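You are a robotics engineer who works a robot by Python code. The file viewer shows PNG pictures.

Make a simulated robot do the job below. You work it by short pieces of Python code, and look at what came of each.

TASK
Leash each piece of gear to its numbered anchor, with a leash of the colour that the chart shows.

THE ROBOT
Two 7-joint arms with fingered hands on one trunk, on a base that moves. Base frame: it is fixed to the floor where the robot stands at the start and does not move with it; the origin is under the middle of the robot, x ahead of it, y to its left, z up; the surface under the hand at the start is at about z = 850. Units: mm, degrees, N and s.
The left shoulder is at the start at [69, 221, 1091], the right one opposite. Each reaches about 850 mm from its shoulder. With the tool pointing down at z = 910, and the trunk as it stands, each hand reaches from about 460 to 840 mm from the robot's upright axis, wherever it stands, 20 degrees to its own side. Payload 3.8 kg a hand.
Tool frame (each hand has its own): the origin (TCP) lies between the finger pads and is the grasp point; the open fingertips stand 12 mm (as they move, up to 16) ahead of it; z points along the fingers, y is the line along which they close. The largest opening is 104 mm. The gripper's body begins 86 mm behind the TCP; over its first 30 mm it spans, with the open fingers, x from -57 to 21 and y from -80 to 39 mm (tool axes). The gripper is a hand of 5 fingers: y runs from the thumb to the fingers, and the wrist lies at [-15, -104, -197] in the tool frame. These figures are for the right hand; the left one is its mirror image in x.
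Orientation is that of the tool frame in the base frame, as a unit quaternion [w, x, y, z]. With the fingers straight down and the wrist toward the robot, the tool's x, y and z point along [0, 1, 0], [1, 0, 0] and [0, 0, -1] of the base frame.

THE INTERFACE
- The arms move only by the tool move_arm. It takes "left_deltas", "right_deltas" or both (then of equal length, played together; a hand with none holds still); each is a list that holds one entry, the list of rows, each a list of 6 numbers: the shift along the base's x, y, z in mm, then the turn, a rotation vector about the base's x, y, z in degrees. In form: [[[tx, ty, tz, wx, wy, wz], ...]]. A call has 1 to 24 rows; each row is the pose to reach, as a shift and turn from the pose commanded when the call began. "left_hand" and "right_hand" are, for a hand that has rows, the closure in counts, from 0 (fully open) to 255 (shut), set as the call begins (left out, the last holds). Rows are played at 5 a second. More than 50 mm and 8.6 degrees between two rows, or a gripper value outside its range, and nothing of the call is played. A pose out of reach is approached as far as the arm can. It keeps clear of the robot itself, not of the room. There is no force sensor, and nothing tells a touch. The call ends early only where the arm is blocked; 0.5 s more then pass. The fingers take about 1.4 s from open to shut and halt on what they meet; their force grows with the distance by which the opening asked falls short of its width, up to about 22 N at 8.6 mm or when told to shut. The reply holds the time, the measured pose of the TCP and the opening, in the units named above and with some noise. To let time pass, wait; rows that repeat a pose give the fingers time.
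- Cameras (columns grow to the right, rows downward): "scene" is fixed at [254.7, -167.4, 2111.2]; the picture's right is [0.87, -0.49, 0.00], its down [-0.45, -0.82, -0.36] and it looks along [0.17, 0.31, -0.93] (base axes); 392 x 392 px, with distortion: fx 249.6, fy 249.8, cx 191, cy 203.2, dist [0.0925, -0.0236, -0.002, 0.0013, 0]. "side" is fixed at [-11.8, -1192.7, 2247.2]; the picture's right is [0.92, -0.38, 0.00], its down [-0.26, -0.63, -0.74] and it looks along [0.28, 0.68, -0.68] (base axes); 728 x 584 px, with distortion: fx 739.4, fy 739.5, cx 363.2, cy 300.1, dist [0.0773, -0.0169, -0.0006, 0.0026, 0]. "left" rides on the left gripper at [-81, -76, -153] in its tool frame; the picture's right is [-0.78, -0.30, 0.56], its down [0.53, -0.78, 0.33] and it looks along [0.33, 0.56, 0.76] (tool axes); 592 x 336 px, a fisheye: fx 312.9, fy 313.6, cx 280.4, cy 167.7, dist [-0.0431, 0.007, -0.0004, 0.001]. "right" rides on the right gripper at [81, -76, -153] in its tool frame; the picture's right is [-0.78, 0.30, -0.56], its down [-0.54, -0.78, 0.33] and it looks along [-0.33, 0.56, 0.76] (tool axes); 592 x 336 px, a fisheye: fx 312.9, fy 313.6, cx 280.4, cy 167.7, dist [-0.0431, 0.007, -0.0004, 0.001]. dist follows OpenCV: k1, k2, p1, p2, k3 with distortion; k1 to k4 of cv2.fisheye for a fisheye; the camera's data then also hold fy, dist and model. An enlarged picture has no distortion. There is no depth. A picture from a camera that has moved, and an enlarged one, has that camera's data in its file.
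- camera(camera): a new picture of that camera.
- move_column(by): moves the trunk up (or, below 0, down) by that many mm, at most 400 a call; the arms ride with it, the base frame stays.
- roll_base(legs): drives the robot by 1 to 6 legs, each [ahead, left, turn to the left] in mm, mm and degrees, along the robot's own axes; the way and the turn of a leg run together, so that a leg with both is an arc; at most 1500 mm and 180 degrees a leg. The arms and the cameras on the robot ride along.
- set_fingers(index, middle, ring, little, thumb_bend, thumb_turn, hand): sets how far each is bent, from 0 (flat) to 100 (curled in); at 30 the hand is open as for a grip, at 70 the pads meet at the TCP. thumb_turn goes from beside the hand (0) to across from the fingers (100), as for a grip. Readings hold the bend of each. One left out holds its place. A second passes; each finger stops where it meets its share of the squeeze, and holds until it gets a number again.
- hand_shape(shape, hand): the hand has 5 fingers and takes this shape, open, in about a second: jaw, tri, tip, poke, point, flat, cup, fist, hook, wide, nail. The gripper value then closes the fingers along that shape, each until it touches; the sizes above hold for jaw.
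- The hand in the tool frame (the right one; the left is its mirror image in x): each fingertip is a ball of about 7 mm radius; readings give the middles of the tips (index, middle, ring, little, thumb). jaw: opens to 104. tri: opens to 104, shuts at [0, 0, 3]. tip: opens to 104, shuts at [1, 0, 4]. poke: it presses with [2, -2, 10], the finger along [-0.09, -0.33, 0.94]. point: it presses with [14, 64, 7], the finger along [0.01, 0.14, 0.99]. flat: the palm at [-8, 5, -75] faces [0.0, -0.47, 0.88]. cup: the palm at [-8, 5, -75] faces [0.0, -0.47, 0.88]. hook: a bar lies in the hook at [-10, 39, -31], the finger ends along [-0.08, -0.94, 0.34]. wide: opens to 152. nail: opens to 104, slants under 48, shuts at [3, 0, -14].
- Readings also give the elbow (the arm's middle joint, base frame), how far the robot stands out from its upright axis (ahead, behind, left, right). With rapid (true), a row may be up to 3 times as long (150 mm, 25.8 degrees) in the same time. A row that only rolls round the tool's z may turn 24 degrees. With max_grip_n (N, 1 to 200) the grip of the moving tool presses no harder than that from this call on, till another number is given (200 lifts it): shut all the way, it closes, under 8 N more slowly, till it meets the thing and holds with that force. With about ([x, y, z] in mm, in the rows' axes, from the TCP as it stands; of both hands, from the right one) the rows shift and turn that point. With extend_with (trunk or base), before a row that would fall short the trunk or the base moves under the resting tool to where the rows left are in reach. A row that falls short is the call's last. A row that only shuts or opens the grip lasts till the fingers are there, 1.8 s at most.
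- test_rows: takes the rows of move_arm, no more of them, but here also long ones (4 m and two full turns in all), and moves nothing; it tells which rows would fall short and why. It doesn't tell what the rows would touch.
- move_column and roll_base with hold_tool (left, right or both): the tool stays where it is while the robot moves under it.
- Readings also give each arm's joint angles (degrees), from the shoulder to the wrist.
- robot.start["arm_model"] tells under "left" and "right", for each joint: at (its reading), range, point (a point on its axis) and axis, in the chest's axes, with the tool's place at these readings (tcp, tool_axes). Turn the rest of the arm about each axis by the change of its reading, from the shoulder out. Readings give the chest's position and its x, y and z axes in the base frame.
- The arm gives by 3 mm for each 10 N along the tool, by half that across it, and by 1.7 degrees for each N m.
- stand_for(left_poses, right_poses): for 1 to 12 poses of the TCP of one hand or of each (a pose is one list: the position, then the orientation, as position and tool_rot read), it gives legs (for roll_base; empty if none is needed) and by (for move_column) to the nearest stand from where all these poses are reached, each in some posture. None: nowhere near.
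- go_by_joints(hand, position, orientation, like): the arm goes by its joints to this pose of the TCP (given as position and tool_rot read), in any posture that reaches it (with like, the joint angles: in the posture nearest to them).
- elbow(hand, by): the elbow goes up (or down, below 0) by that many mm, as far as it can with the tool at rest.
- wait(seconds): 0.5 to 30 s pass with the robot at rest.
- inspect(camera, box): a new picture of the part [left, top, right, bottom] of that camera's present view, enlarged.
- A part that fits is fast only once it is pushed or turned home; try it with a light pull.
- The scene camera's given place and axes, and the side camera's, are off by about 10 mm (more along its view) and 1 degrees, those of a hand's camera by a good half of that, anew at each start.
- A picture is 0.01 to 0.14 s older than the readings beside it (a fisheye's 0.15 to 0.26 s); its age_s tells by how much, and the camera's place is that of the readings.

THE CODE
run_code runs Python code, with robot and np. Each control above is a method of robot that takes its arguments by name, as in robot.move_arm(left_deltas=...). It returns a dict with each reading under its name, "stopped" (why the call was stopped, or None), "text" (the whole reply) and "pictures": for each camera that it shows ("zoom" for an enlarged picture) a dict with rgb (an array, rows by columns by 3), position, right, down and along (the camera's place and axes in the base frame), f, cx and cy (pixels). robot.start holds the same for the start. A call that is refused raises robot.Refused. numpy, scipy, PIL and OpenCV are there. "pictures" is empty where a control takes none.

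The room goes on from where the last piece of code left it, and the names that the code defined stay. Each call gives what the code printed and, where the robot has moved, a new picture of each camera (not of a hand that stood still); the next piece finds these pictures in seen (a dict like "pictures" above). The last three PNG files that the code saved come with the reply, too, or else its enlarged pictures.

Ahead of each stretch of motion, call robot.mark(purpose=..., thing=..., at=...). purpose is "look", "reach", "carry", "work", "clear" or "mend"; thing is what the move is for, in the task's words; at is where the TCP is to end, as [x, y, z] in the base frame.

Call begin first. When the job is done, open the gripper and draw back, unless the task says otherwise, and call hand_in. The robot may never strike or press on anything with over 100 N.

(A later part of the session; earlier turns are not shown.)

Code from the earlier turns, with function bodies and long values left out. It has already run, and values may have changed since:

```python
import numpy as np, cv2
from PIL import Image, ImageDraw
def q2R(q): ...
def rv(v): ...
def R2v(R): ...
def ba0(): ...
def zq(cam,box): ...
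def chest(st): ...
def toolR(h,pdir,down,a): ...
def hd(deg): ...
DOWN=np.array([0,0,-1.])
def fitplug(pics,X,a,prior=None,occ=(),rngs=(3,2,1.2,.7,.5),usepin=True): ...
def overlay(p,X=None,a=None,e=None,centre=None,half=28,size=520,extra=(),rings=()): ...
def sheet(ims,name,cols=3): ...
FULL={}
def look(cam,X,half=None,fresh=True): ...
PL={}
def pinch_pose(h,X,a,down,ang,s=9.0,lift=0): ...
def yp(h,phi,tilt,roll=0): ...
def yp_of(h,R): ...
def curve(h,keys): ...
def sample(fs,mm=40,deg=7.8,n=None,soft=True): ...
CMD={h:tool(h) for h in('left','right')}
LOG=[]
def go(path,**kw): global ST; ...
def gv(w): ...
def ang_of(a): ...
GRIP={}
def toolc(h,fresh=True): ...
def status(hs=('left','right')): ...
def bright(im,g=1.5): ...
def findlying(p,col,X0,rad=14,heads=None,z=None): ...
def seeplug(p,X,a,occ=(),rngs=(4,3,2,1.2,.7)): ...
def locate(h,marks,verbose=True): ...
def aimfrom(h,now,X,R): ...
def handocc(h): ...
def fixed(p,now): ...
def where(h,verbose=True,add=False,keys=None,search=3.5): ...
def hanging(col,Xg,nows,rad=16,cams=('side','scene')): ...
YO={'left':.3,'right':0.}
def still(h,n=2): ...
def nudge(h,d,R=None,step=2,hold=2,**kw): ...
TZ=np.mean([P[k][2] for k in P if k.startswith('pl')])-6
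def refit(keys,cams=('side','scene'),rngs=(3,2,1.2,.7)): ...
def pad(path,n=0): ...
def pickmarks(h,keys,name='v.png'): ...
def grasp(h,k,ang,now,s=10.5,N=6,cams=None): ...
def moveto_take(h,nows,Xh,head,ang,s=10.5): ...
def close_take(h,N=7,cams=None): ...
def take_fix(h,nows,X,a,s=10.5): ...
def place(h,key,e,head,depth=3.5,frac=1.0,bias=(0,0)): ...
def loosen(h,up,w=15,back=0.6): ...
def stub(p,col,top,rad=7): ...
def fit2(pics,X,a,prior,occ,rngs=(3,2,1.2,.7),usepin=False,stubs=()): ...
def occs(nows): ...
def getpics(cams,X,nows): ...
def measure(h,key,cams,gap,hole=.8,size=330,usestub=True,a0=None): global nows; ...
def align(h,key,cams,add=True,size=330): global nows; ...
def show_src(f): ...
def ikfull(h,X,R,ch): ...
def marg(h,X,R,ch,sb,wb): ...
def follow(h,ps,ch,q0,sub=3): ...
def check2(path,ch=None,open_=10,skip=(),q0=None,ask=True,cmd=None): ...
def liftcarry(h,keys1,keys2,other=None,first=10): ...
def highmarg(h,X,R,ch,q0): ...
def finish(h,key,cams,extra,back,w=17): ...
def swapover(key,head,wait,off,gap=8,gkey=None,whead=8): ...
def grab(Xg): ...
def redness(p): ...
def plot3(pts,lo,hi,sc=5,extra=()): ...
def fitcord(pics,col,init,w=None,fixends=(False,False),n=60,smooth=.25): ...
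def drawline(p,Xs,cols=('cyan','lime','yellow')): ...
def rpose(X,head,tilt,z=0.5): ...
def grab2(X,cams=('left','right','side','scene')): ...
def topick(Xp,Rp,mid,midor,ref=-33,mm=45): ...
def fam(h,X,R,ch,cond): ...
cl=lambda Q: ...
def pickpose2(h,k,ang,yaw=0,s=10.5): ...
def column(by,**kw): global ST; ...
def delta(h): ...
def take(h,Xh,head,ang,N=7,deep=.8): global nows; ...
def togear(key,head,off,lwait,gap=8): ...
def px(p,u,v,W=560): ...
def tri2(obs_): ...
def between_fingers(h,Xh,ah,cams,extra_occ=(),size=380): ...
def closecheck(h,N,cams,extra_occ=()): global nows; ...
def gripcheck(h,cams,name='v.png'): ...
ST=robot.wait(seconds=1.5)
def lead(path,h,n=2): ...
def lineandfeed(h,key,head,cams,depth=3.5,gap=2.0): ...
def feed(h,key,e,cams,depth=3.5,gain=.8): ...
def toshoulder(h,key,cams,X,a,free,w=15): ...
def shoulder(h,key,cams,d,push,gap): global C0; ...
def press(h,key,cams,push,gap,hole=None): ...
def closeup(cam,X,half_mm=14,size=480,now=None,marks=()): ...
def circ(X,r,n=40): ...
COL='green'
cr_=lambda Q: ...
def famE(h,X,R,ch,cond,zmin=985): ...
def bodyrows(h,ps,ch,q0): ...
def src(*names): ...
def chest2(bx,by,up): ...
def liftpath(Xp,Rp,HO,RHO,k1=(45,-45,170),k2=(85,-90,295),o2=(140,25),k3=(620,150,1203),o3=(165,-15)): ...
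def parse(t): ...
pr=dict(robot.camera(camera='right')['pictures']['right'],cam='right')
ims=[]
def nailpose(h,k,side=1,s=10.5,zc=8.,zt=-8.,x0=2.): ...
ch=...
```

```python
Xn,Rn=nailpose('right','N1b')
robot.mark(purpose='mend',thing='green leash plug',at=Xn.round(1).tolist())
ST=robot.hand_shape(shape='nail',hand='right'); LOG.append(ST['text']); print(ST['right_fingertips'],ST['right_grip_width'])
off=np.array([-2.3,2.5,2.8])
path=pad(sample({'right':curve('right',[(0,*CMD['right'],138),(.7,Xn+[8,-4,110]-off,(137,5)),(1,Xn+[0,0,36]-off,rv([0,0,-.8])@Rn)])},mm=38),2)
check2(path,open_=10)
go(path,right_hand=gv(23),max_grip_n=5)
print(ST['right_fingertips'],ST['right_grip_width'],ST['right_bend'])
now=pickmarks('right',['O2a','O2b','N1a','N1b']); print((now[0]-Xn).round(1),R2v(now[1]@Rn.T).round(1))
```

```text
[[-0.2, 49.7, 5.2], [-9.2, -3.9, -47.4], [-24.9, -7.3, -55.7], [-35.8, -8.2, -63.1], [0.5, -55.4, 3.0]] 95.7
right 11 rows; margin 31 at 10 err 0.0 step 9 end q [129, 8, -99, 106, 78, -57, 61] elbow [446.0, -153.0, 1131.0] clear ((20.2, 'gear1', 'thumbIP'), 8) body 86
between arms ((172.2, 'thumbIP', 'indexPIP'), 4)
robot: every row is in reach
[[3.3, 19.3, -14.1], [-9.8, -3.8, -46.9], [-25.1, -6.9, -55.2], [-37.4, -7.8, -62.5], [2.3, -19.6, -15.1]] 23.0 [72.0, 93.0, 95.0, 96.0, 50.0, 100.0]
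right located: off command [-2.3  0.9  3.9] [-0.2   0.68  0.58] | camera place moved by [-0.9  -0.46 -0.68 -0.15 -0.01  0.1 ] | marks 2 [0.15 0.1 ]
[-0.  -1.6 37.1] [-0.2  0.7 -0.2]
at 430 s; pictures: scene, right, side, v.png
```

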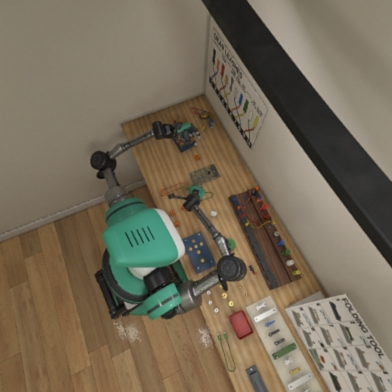

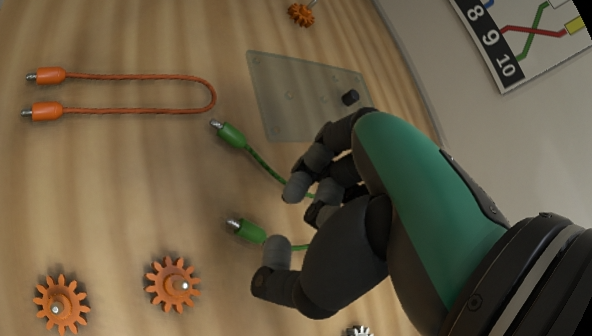

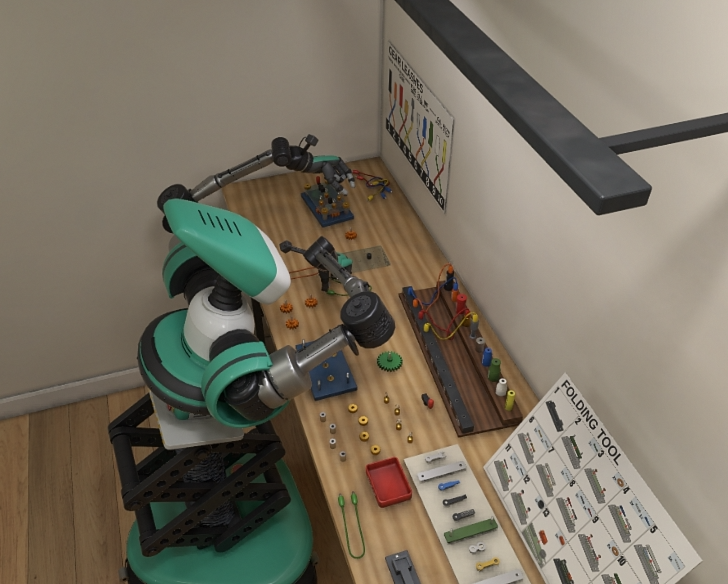

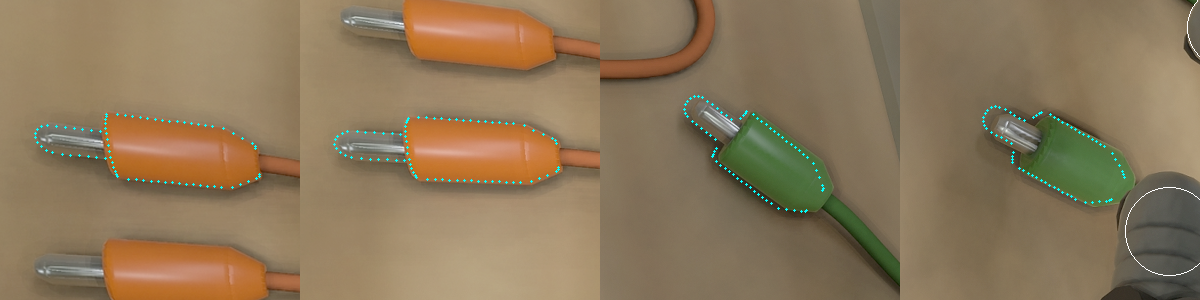

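```python
ms=[]
for k in('N1a','N1b','O2a','O2b'):
    p=look('right',PL[k][0]-6*PL[k][1]); m,info=seeplug(p,*PL[k],occ=(),rngs=(4,3,2,1.2,.7)); print(k,info['n'],round(info['rms'],2),info['bias']); ms.append(m)
now=locate('right',ms[:2]); now4=locate('right',ms)
T,R=now; tw=T+np.array(ST['right_fingertips'])[[0,4]]@R.T; print(tw.round(1))
ims=[closeup(c,tw.mean(0),half_mm=55,size=520,now=now if c=='right' else None,marks=[(tw,'red')]) for c in('side','scene','right')]
ims+=[bright(overlay(fixed(look('right',PL[k][0]),now),*PL[k],half=30,size=520)) for k in('N1a','N1b')]
sheet([i for i in ims if i is not None],'v.png',3)
```

```text
N1a [65] 0.84 [0.13]
N1b [59] 0.89 [0.1]
O2a [67] 0.79 [0.04]
O2b [67] 0.75 [0.1]
right located: off command [-3.4  1.7  3.4] [-0.19  0.73  0.58] | camera place moved by [-1.94  0.36 -1.23 -0.14  0.05  0.1 ] | marks 2 [0.21 0.18]
right located: off command [-2.8  1.9  2.4] [-0.23  0.66  0.52] | camera place moved by [-1.34  0.51 -2.16 -0.18 -0.03  0.05] | marks 4 [0.28 0.17 0.26 0.13]
[[517.4 275.3 899.4]
 [491.3 246.5 900.8]]
at 430 s; pictures: v.png
```

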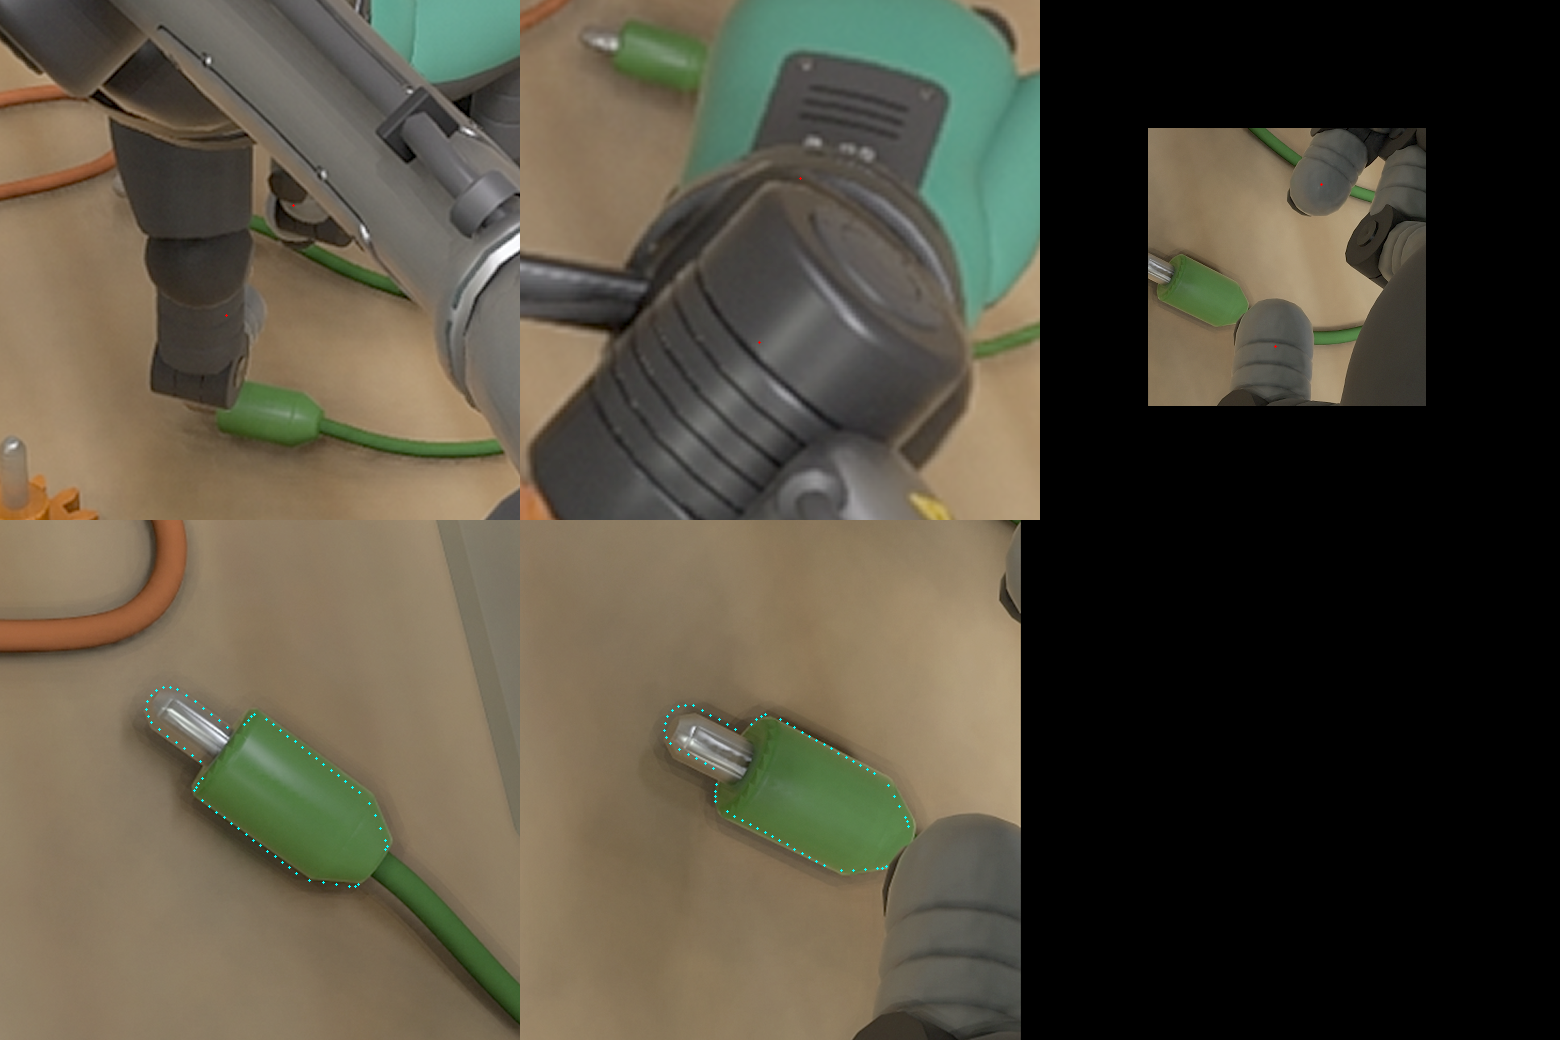

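```python
now=now4
Xn,Rn=nailpose('right','N1b',zc=9,zt=-14.6,x0=2.8,s=9.5); Xc,Rc=aimfrom('right',now,Xn,Rn); hg=CMD['right'][0][2]-Xc[2]
go(pad(sample({'right':curve('right',[(0,*CMD['right'],None),(.5,Xc+[0,0,hg*.5],Rc),(1,Xc,Rc)])},mm=9),2))
def marks4(h,keys,occ=None,rmax=1.0):
    ms=[]
    for k in keys:
        p=look(h,PL[k][0]-6*PL[k][1])
        if p is None: continue
        m,info=seeplug(p,*PL[k],occ=handocc(h) if occ is None else occ,rngs=(5,4,3,2,1.2,.7))
        if info['n'][0]>=25 and info['rms']<rmax: ms.append(m)
    return locate(h,ms)
def nailview(h,k,now,cams):
    tw=now[0]+np.array(ST[h+'_fingertips'])[[0,4]]@now[1].T; X,a=PL[k]
    print(ST[h+'_fingertips'][::4],ST[h+'_grip_width'],'height',(tw[:,2]-TZ).round(1),'along',((X-tw)@a).round(1),'across',((tw-X)@np.cross(a,[0,0,1])).round(1))
    ims=[closeup(c,X-9*a,half_mm=32,size=520,now=now if c==h else None,marks=[(tw,'red')]) for c in cams]; sheet([i for i in ims if i is not None],'v.png',3)
now=marks4('right',['N1a','N1b','O2a','O2b']); nailview('right','N1b',now,['right','side']); status(['right'])
```

```text
right located: off command [-2.3  3.7  1.4] [-0.17  0.67  0.64] | camera place moved by [ 0.03 -0.87 -0.69 -0.07  0.01 -0.05] | marks 4 [0.01 0.11 0.17 0.09]
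[[3.3, 19.3, -14.1], [2.3, -19.6, -15.1]] 22.8 height [7.4 8.4] along [8.1 9.2] across [ 20.9 -18. ]
right cmd [510.  258.1 840.9] read off [-4.   2.5  2.2] [-0.2  0.8  0.7] cam off [-2.3  4.5  2.1] [-0.1  0.7  0.7] w 22.8 q [129, 6, -104, 106, 74, -52, 65] elbow [447, -141, 1126]
at 432 s; pictures: scene, right, side, v.png
```

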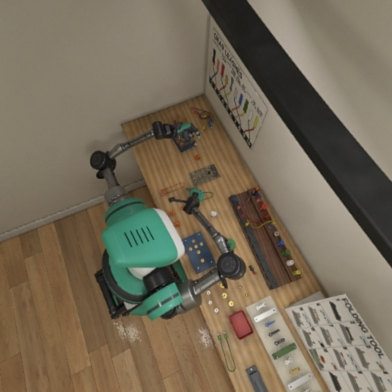

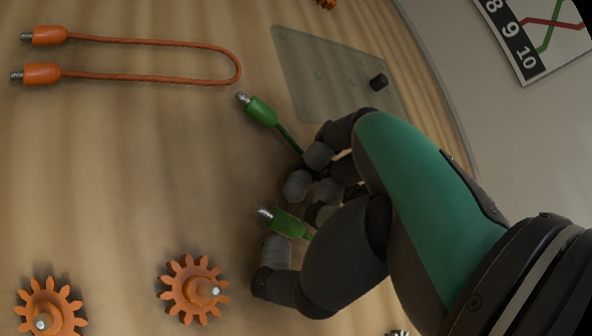

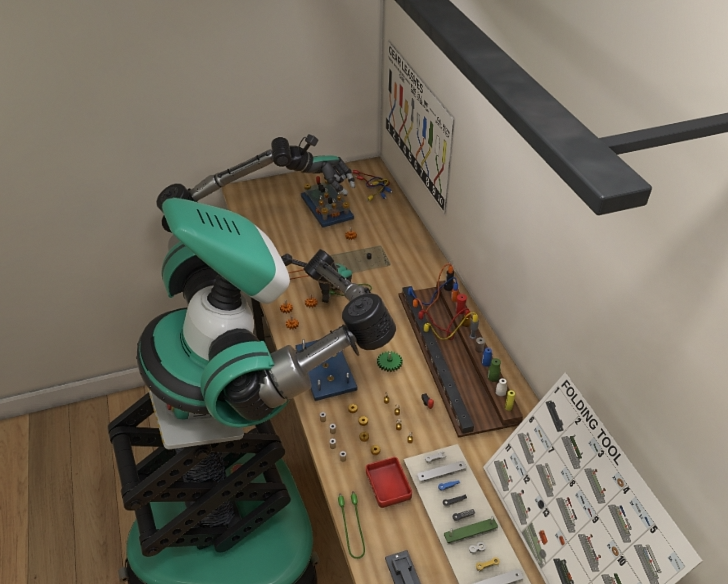

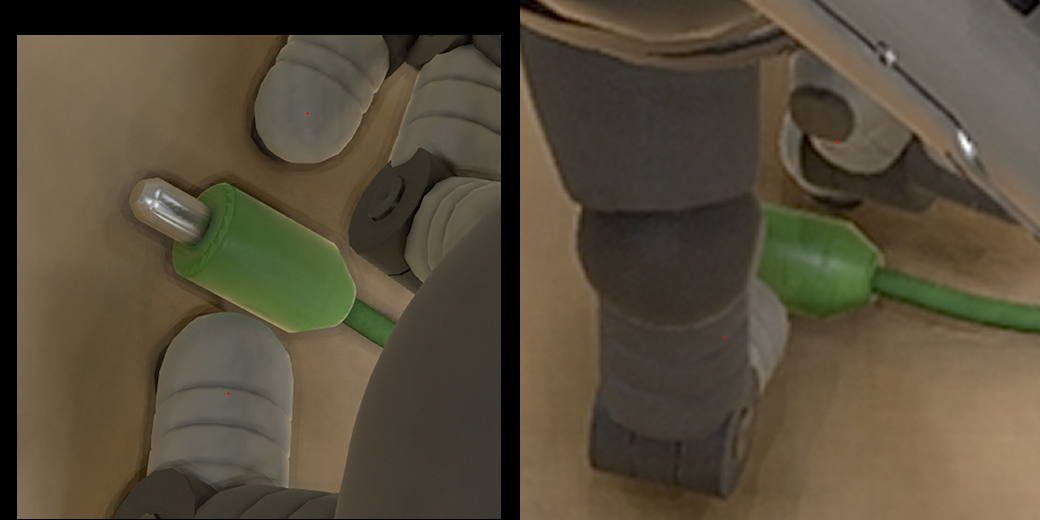

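```python
X,a=PL['N1b']; ac=np.cross(a,[0,0,1])
nudge('right',-.6*a-.9*ac+[0,0,-1.4],hold=1,step=3); print(ST['right_fingertips'][::4],ST['right_position'])
go({'right':still('right',1)},right_hand=255,max_grip_n=5); print(ST['right_fingertips'][::4],ST['right_grip_width'],ST['right_bend'])
now=marks4('right',['N1a','O2a','O2b']); nailview('right','N1b',now,['right','side'])
```

```text
[[1.9, 19.0, -14.3], [2.3, -19.6, -15.1]] [505.7, 260.6, 843.5]
[[2.4, 10.6, -12.0], [2.3, -14.2, -14.3]] 8.4 [74.0, 93.0, 95.0, 96.0, 50.0, 100.0]
right located: off command [-2.4  3.7  3.4] [-0.15  0.62  0.66] | camera place moved by [ 0.43 -0.05 -2.13 -0.12 -0.03  0.02] | marks 3 [0.28 0.25 0.14]
[[2.4, 10.6, -12.0], [2.3, -14.2, -14.3]] 8.4 height [6.  8.3] along [9.4 9.6] across [ 11.3 -13.5]
at 433 s; pictures: scene, right, side, v.png
```

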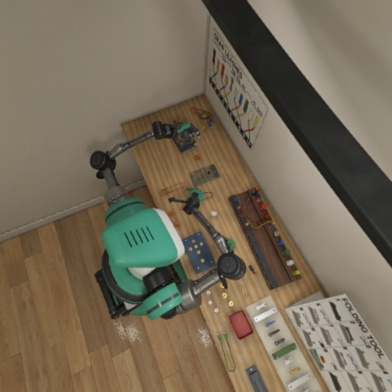

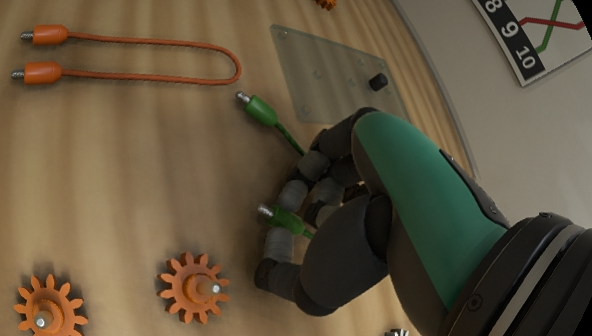

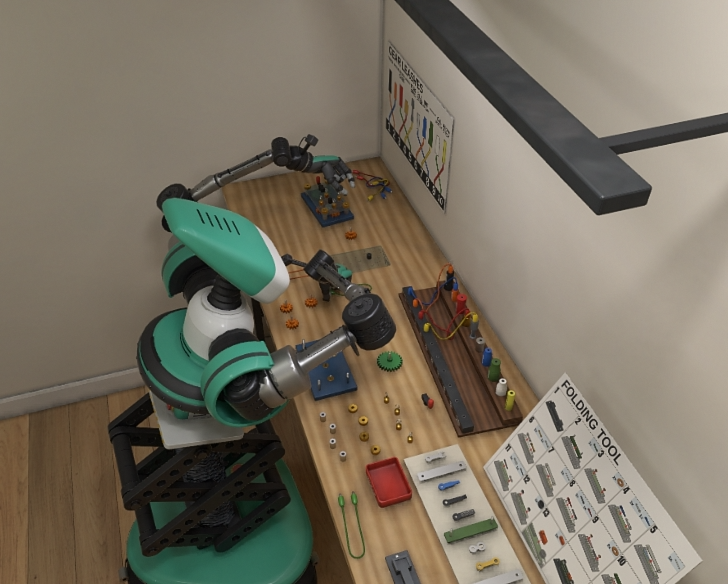

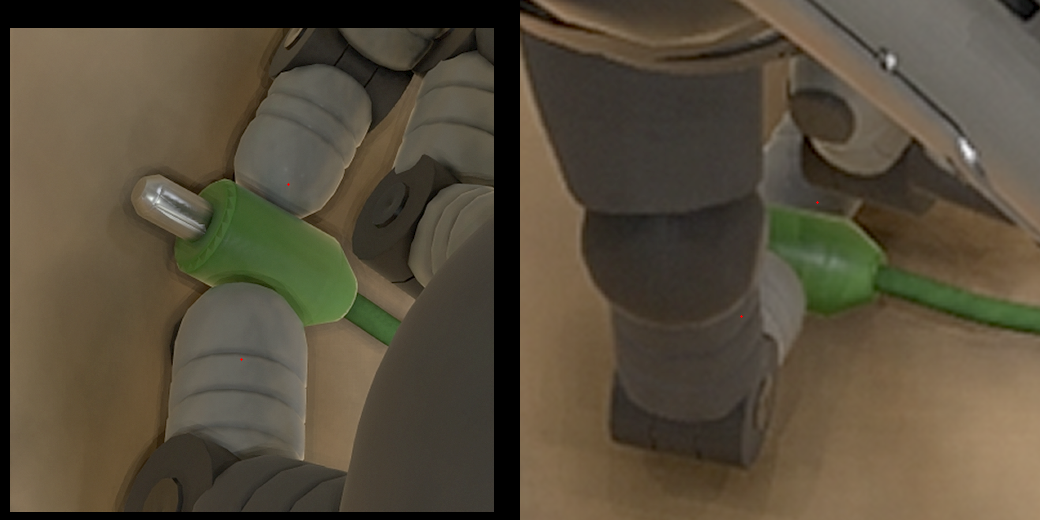

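```python
robot.mark(purpose='carry',thing='green leash',at=[600,178,1228])
X0,R0=CMD['right']
go({'right':[(X0+[0,0,z],R0) for z in(4,12,20,28)]}); print(ST['right_fingertips'][::4],ST['right_grip_width'])
column(60); print(ST['right_fingertips'][::4],ST['right_grip_width'],ST['chest position']); status()
def nailgrip(h,cams,x0=None,a0=None,name='v.png'):
    T,R=toolc(h); t=np.array(ST[h+'_fingertips'])[[0,4]]; mid=t.mean(0); x0,a0=GRIP[h]; X=T+R@x0; a=R@a0
    pics=[p for p in(look(c,X-6*a) for c in cams) if p is not None]
    def prior(x,aa):
        x,aa=(x-T)@R,aa@R; c=x+aa*np.dot(mid-x,aa); return [(c[1]-mid[1]-.8)/.8,aa[1]/.08,np.dot(c-mid,np.cross(aa,[0,1,0]))/3]
    occ=[(T+R@t[0],7.5),(T+R@t[1],9),(T+R@(t[1]+[0,-10,-1]),9.5),(T+R@(t[0]+[2,9,-3]),8)]
    X,a,info=fitplug(pics,X,a,prior=prior,occ=occ,rngs=(3,2,1.2,.7)); x,aa=(X-T)@R,a@R; GRIP[h]=(x,aa); s=np.dot(x-mid,aa)
    print('nail grip: s',round(s,1),'axis off the tips',(x-s*aa-mid).round(1),'dir',aa.round(2),info['n'],round(info['rms'],2),'apart',round(t[0,1]-t[1,1],1))
    sheet([bright(overlay(p,X,a,half=30,size=420)) for p in pics],name,4); return X,a
GRIP['right']=(np.array([11.9,-1,-12.]),np.array([1.,0,0])); nailgrip('right',['right','side'])
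```

```text
[[4.3, 8.9, -14.2], [3.0, -13.5, -14.2]] 6.6
chest moved [-24.9  -0.3  65.7] [ 0.  -5.3 -0. ] None
[[4.3, 8.9, -14.2], [3.0, -13.5, -14.2]] 6.6 [108.9, 77.5, 1101.0]
left cmd [ 651.2  468.6 1090. ] read off [-3.7  5.3  1.4] [-0.1  0.4 -0.2] cam off [-2.9  6.6  0.2] [ 0.1  0.6 -0.2] w 28.3 q [-26, 90, 59, 106, 84, -56, 73] elbow [173, 592, 1104]
right cmd [509.9 257.1 927.5] read off [-2.6  3.2  0.1] [-0.3  0.9  0.5] cam off [-2.5  4.1  0.1] [-0.1  0.9  0.7] w 6.6 q [93, 7, -77, 102, 57, -77, 47] elbow [438, -146, 1055]
nail grip: s 9.0 axis off the tips [0.4 0.9 1.5] dir [ 0.97 -0.09 -0.21] [37, 11] 0.9 apart 22.4
at 436 s; pictures: scene, right, left, side, v.png
```

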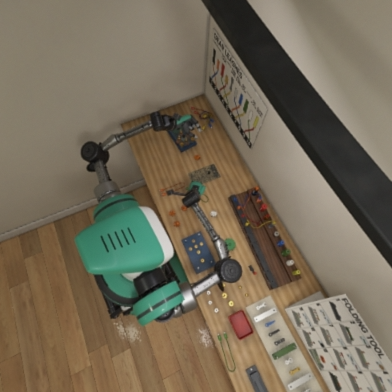

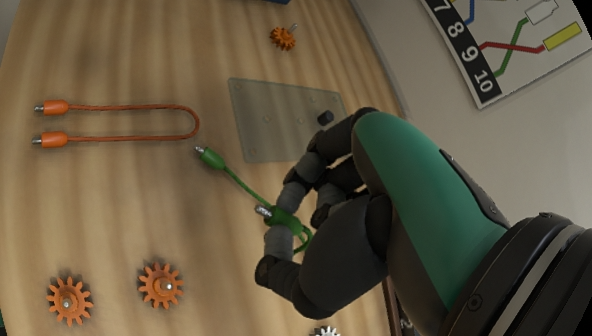

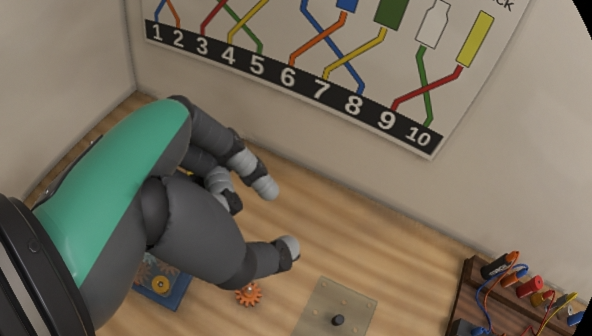

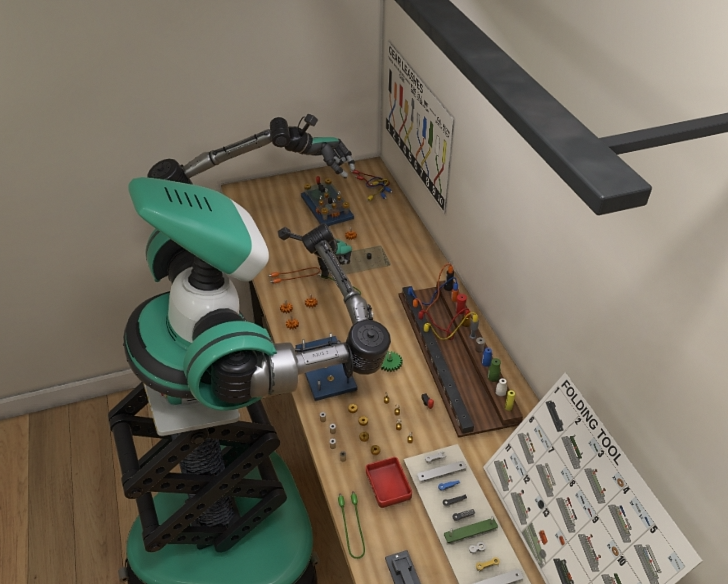

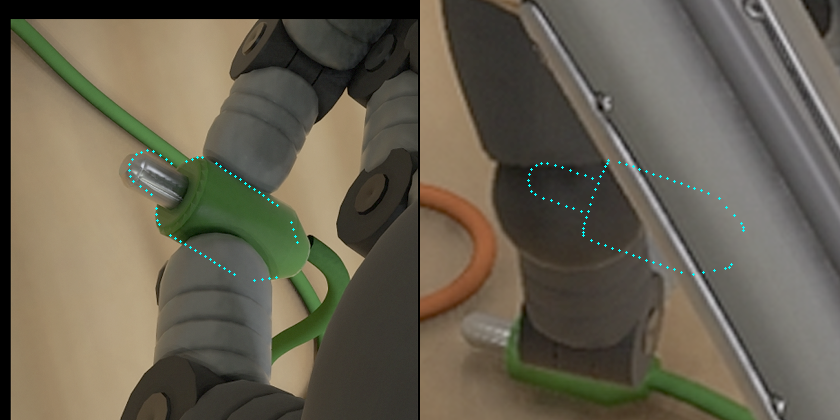

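```python
X0,R0=CMD['right']; TOP=np.array([612,172,1232.])
keys1=[(0,X0,R0,137),(.6,np.array([538,262,1075.]),(139,0)),(1,np.array([556,258,1165.]),(142,-3))]
keys2=[(.45,np.array([580,228,1215.]),(152,-14)),(1,TOP,(165,-27))]
other=[(0,*CMD['left'],None),(1,np.array([622,262,1020.]),(-48,45))]
p1,p2=liftcarry('right',keys1,keys2,other,first=20)
```

```text
8 12
right 20 rows; margin 18 at 8 err 0.0 step 7 end q [121, 5, -56, 71, 78, -89, -16] elbow [420.0, -146.0, 1204.0] clear ((71.7, 'gear1', 'thumbIP'), 0) body 91
left 20 rows; margin 11 at 18 err 0.0 step 9 end q [-34, 110, 55, 133, 52, -60, 132] elbow [245.0, 566.0, 1165.0] clear ((150.0, 'mech', 'litPIP'), 11) body 168
between arms ((69.3, 'cam', 'indexPIP'), 17)
robot: every row is in reach
at 436 s; pictures: scene, side
```

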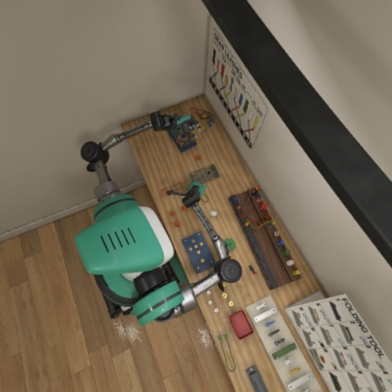

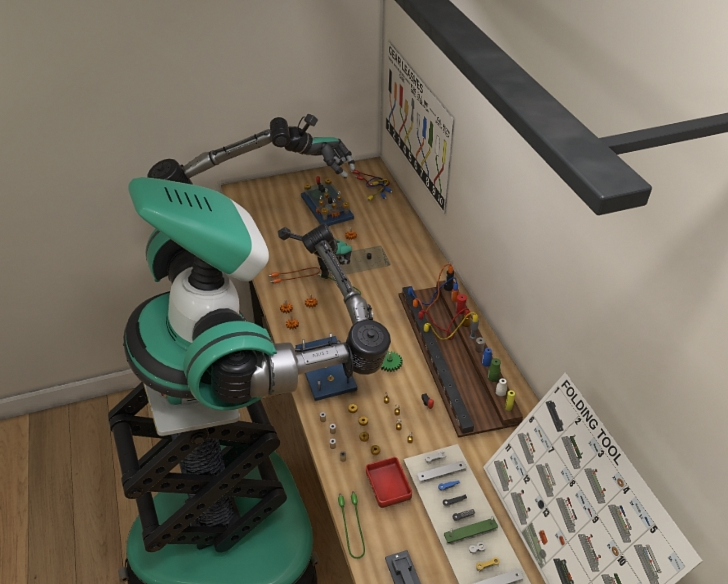

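```python
go(p1); t=np.array(ST['right_fingertips']); print('apart',t[0,1]-t[4,1])
if t[0,1]-t[4,1]>19:
    go(p2); nailgrip('right',['right'],name='v1.png')
    nows={k:where(k,search=6) for k in('left','right')}
    Xh,ah,pics=hanging(COL,np.array([632,165,962.]),{'left':nows['left']},rad=30)
    sheet([bright(overlay(p,Xh,ah,half=45,size=380)) for p in pics],'v.png',4)
```

```text
apart 22.4
nail grip: s 9.1 axis off the tips [0.1 0.9 1.2] dir [ 1.   -0.06 -0.05] [48] 0.59 apart 22.4
left located: off command [-2.6  6.8 -1.5] [ 0.18  0.23 -0.19] | camera place moved by [ 0.61  0.4   0.42  0.   -0.04  0.11] | marks 2 [0.17 0.11]
right located: off command [-2.2  4.2  2.1] [-0.41  0.55  0.15] | camera place moved by [ 0.17  0.12 -0.45  0.06 -0.03 -0.06] | marks 1 [0.03]
hanging [614.4 180.2 982.7] [-0.027 -0.007 -1.   ] score 0.57 ['side', 'scene', 'left'] [51, 5, 52] 0.59 [0.05 0.05 0.06 0.11 0.09]
at 444 s; pictures: scene, right, left, side, v1.png, v.png
```

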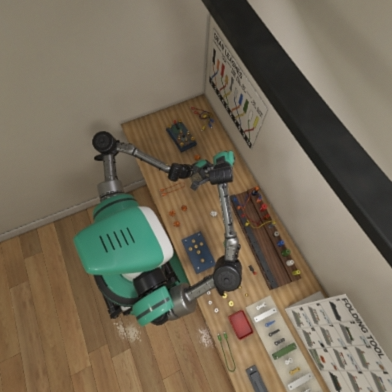

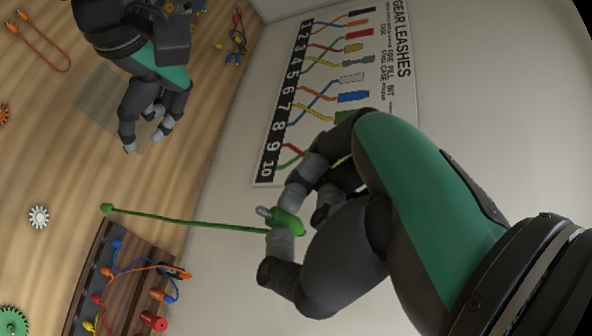

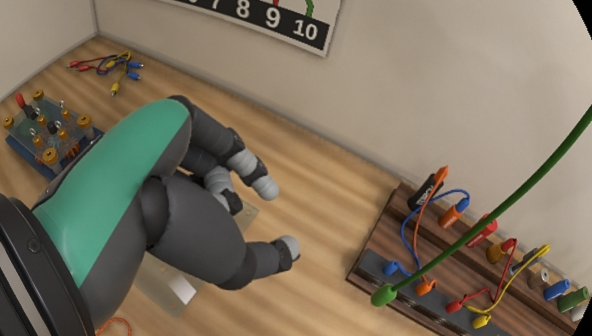

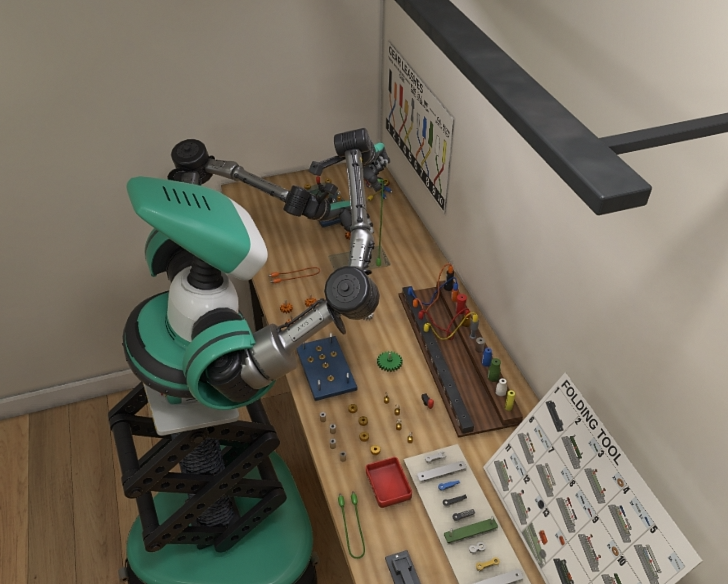

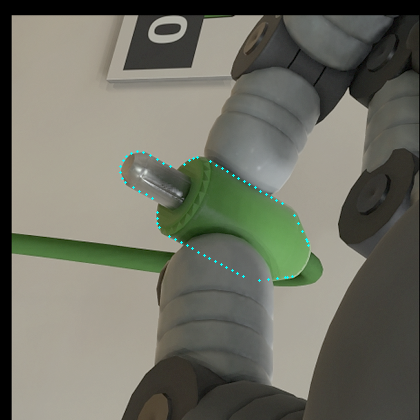

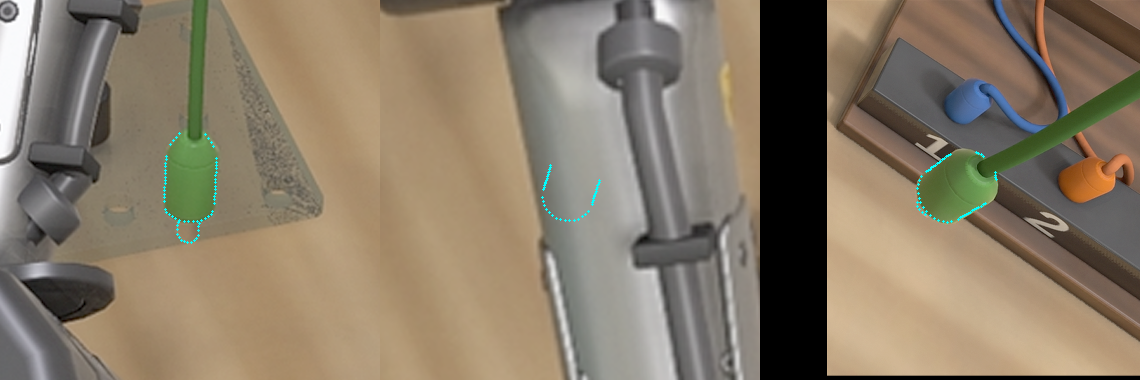

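```python
def takepath(h,nows,Xh,head,ang,s=10.5):
    Xt,Rt=pinch_pose(h,Xh,DOWN,hd(head),ang,s=s); Xt=Xt-Rt[:,1]*YO[h]; Xc,Rc=aimfrom(h,nows[h],Xt,Rt); d=np.linalg.norm(Xc-CMD[h][0])
    return sample({h:curve(h,[(0,*CMD[h],None),(.5,Xc-hd(head)*d*.45,Rc),(1,Xc,Rc)])},mm=14)
for head in(-45,-55,-65): print(head); check2(takepath('left',nows,Xh,head,-45),open_=15,ask=False)
```

```text
-45
left 10 rows; margin 3 at 5 err 0.0 step 4 end q [-44, 130, 61, 133, 47, -71, 155] elbow [323.0, 507.0, 1202.0] clear ((129.9, 'white gear', 'litDIP'), 9) body 140
between arms ((74.7, 'cam', 'indexPIP'), 0)
-55
left 9 rows; margin 5 at 4 err 0.0 step 4 end q [-42, 124, 58, 133, 46, -59, 144] elbow [301.0, 528.0, 1191.0] clear ((127.1, 'pA1', 'indexm'), 8) body 155
between arms ((75.6, 'cam', 'indexPIP'), 0)
-65
left 9 rows; margin 9 at 3 err 0.0 step 4 end q [-42, 119, 57, 131, 50, -47, 130] elbow [285.0, 543.0, 1179.0] clear ((123.8, 'pA1', 'indexm'), 8) body 172
between arms ((76.0, 'cam', 'indexPIP'), 0)
at 444 s; pictures: none, as the robot has not moved
```

```python
def takepath(h,nows,Xh,head,ang,s=10.5,back=30,mm=14):
    Xt,Rt=pinch_pose(h,Xh,DOWN,hd(head),ang,s=s); Xt=Xt-Rt[:,1]*YO[h]; Xc,Rc=aimfrom(h,nows[h],Xt,Rt)
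    return pad(sample({h:curve(h,[(0,*CMD[h],None),(.62,Xc-hd(head)*back,Rc),(1,Xc,Rc)])},mm=mm),2)
Xv=np.r_[Xh[:2]+[3,1],Xh[2]]
path=takepath('left',nows,Xv+hd(-60)*.8,-60,-45,back=32); check2(path,open_=15,ask=False)
robot.mark(purpose='reach',thing='free plug of the green leash',at=(Xh+[0,0,12]).round(1).tolist())
go(path)
nows={k:where(k,search=6) for k in('left','right')}
X,a,d,s=between_fingers('left',Xv,DOWN,['left','side','right'])
```

```text
left 11 rows; margin 8 at 4 err 0.0 step 3 end q [-42, 121, 58, 132, 48, -53, 137] elbow [294.0, 535.0, 1185.0] clear ((124.3, 'pA1', 'indexm'), 8) body 170
between arms ((75.2, 'cam', 'indexPIP'), 0)
left located: off command [-5.5  6.2  1.7] [0.36 0.24 0.2 ] | camera place moved by [-0.21 -0.19 -0.   -0.13  0.02  0.04] | marks 12 [0.06 0.05 0.07 0.25 0.04 0.05 0.03 0.09 0.11 0.07 0.08 0.13]
right located: off command [-2.3  4.3  2.1] [-0.42  0.54  0.15] | camera place moved by [ 0.13  0.1  -0.4   0.06 -0.03 -0.06] | marks 1 [0.02]
[616.6 176.4 982.2] [-0.029 -0.007 -1.   ] [53, 51, 41] 0.6 s 14.0 delta 4.2 side 1.5 base [ 3.4 -2.8 -0.1] angle -45.3 -1.7
at 446 s; pictures: scene, left, side, v.png
```

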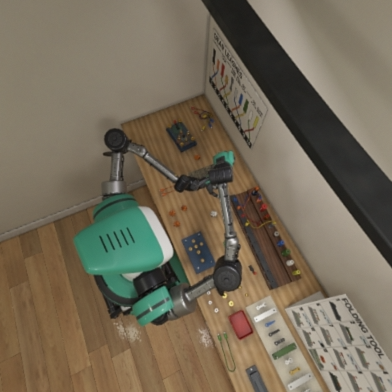

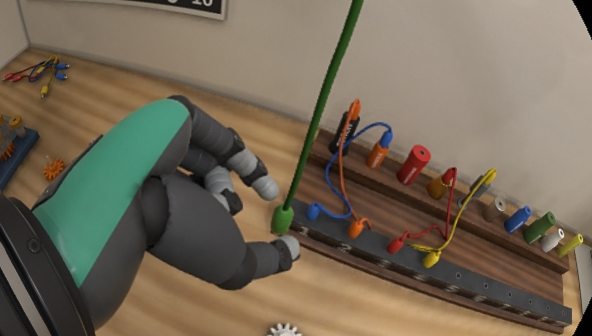

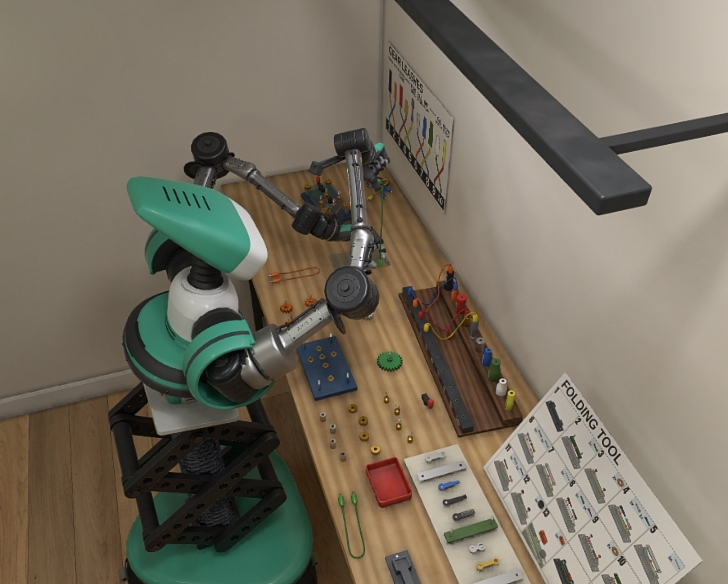

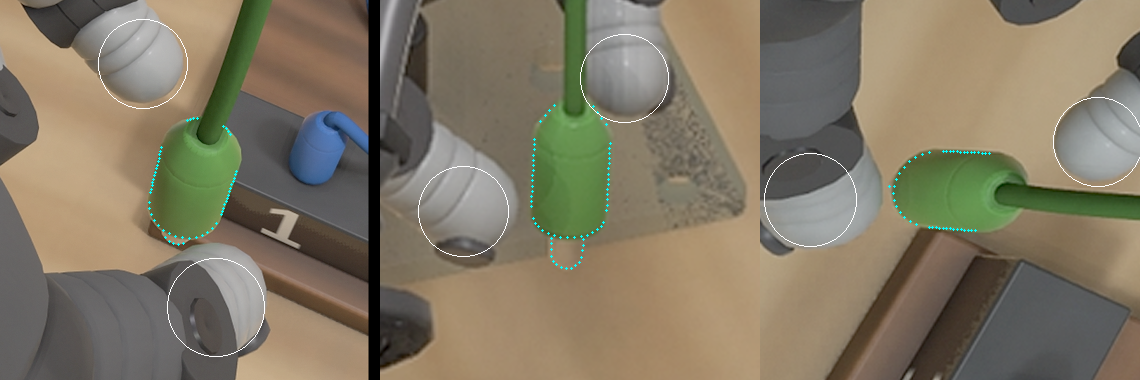

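```python
nudge('left',np.r_[d[:2]+hd(-60)[:2]*.5,10.3-s+.5],hold=2,step=2.5)
nows={k:where(k,search=4,verbose=False) for k in('left','right')}
X,a,d,s=between_fingers('left',X,DOWN,['left','side','right'])
```

```text
[616.7 176.3 982.2] [-0.024 -0.011 -1.   ] [48, 44, 41] 0.62 s 11.1 delta -0.2 side -0.8 base [-0.8 -0.2  0. ] angle -45.1 -1.6
at 447 s; pictures: scene, left, side, v.png
```

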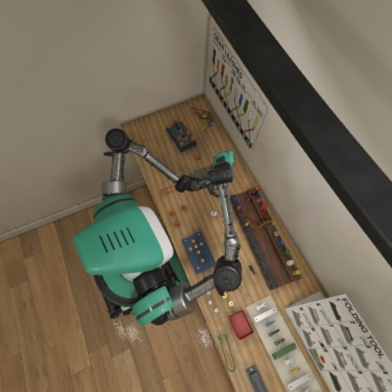

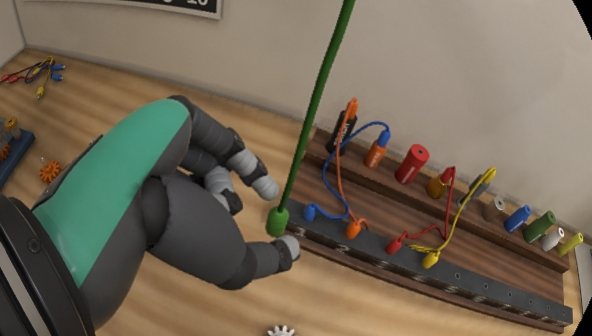

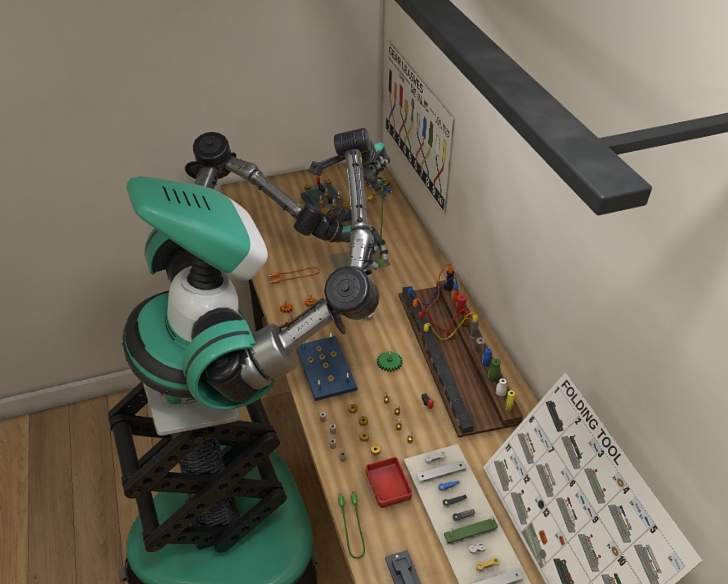

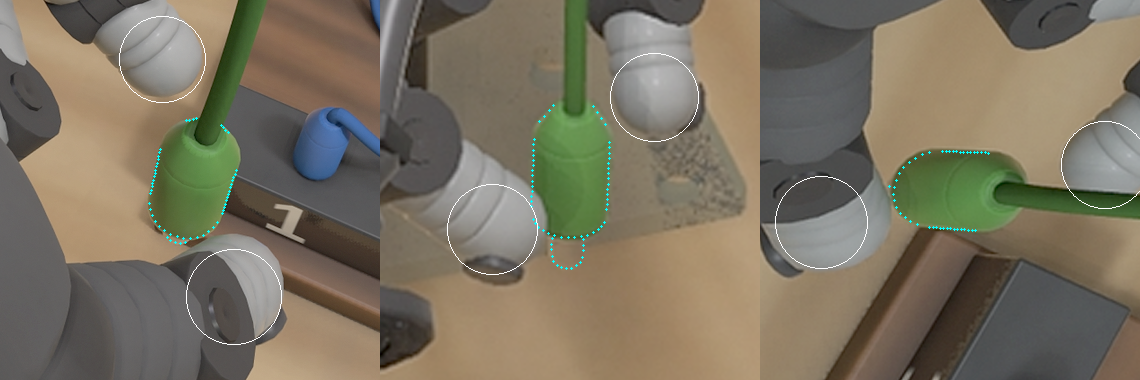

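```python
closecheck('left',6,['left','side','right'])
LT=np.array([628,188,1228.]); 
Rb=yp('right',190,-72); xg,ag=GRIP['right']; rear=xg-21*ag
want=LT+[9,-14,-238+10.5]   # where the plug's top will hang
Xb=want-Rb@rear; print(Xb.round(1))
fr=curve('right',[(0,*CMD['right'],165),(.25,np.array([640,100,1195.]),(175,-38)),(.5,np.array([660,68,1115.]),(184,-52)),(.78,np.array([660,105,1030.]),(188,-66)),(1,Xb,Rb)])
L0=CMD['left'][0]
fl=curve('left',[(0,*CMD['left'],None),(.2,L0+[2,6,8],(-60,45)),(.5,np.array([632,205,1100.]),(-56,45)),(.8,np.array([632,198,1195.]),(-53,45)),(1,LT,(-52,45))])
path=pad(sample({'left':fl,'right':fr},mm=30),1); check2(path,open_=0)
print([round(np.linalg.norm(a[0]-b[0])) for a,b in zip(path['left'],path['right'])])
```

```text
left tips [[-1.0, 10.9, 4.4], [0.4, -10.3, 3.4]] apart 21.2 w 8.9
left plug: face [ 7.9   1.13 10.44] s 10.4 axis at [0.4 1.4 3.2] angle -45.9 skew -1.7 | n [23, 33, 21] rms 0.52 sd [0.12 0.08 0.1 ] bias [ 0.06 -0.07 -0.09]
delta -0.3
[646.1 176.3 988.9]
left 15 rows; margin 13 at 0 err 0.0 step 6 end q [-22, 131, 71, 110, 87, -69, 116] elbow [271.0, 501.0, 1267.0] clear ((119.9, 'pA1', 'indexm'), 0) body 102
right 15 rows; margin 27 at 10 err 0.0 step 10 end q [80, 31, -74, 115, 24, -40, -27] elbow [398.0, -271.0, 1008.0] clear ((47.2, 'post1', 'cam'), 13) body 117
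between arms ((66.2, 'cam', 'indexMCP'), 3)
robot: every row is in reach
[236, 227, 215, 193, 166, 149, 141, 140, 153, 175, 200, 218, 233, 240, 240]
at 449 s; pictures: scene, left, side, v.png
```

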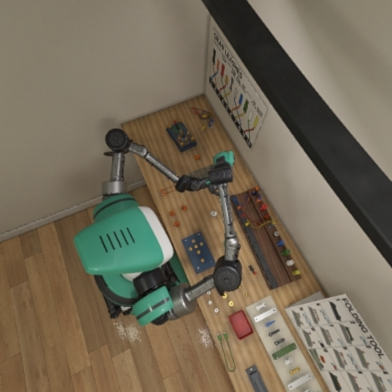

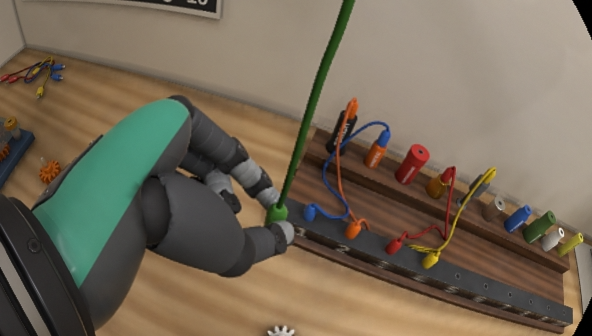

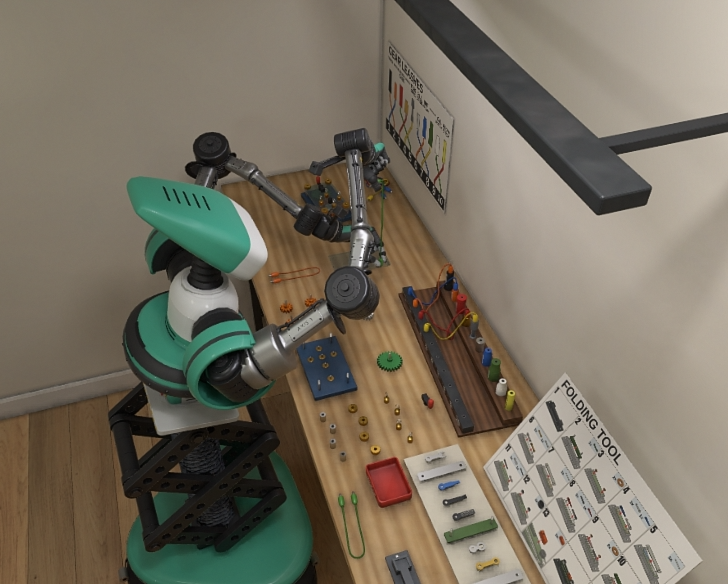

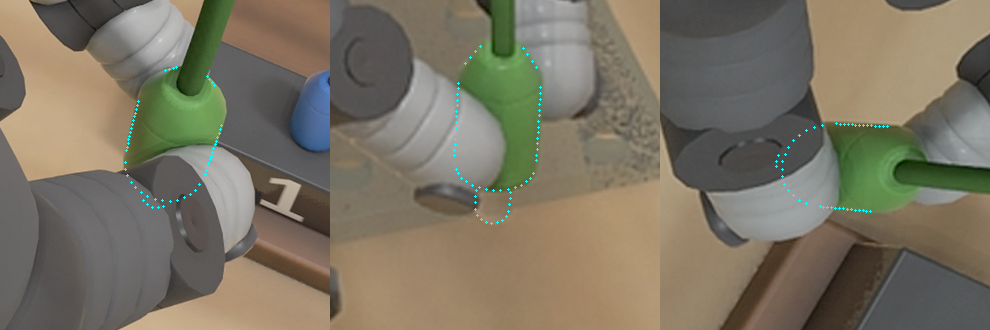

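```python
Rb=yp('right',188,-68); Xb=want-Rb@rear
fr=curve('right',[(0,*CMD['right'],165),(.25,np.array([638,104,1180.]),(175,-37)),(.5,np.array([660,72,1105.]),(184,-50)),(.78,np.array([660,110,1028.]),(187,-62)),(1,Xb,Rb)])
path=pad(sample({'left':fl,'right':fr},mm=30),2); print([round(np.linalg.norm(a[0]-b[0])) for a,b in zip(path['left'],path['right'])])
robot.mark(purpose='carry',thing='green leash, so that its first plug hangs upright',at=Xb.round(1).tolist())
go({h:p[:9] for h,p in path.items()}); print(ST['right_elbow'],ST['right_joint angles'])
if ST['right_elbow'][2]>1040:
    go({h:p[9:] for h,p in path.items()}); status()
    nailgrip('right',['right','side','left'])
```

```text
[232, 217, 200, 174, 150, 138, 136, 142, 163, 191, 214, 232, 241, 241, 241]
[388.4, -317.9, 1086.3] [97.7, 41.5, -72.7, 114.3, 60.9, -46.7, -35.7]
left cmd [ 628.  188. 1228.] read off [-3.4  4.9  3. ] [ 0.1  0.3 -0.2] cam off [-4.5  5.5  1.5] [ 0.1  0.5 -0.3] w 8.6 q [-19, 131, 70, 109, 89, -69, 115] elbow [265, 504, 1270]
right cmd [645.3 175.9 988.3] read off [-3.8  4.  -0.3] [-0.7  0.3 -0.4] cam off [-3.7  5.4  0.4] [-0.6  0.4 -0.2] w 5.8 q [86, 30, -77, 114, 28, -45, -23] elbow [406, -262, 1024]
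nail grip: s 8.9 axis off the tips [0.2 1.6 2.7] dir [ 1.   -0.07 -0.02] [47, 35, 4] 0.78 apart 23.1
at 453 s; pictures: scene, right, left, side, v.png
```

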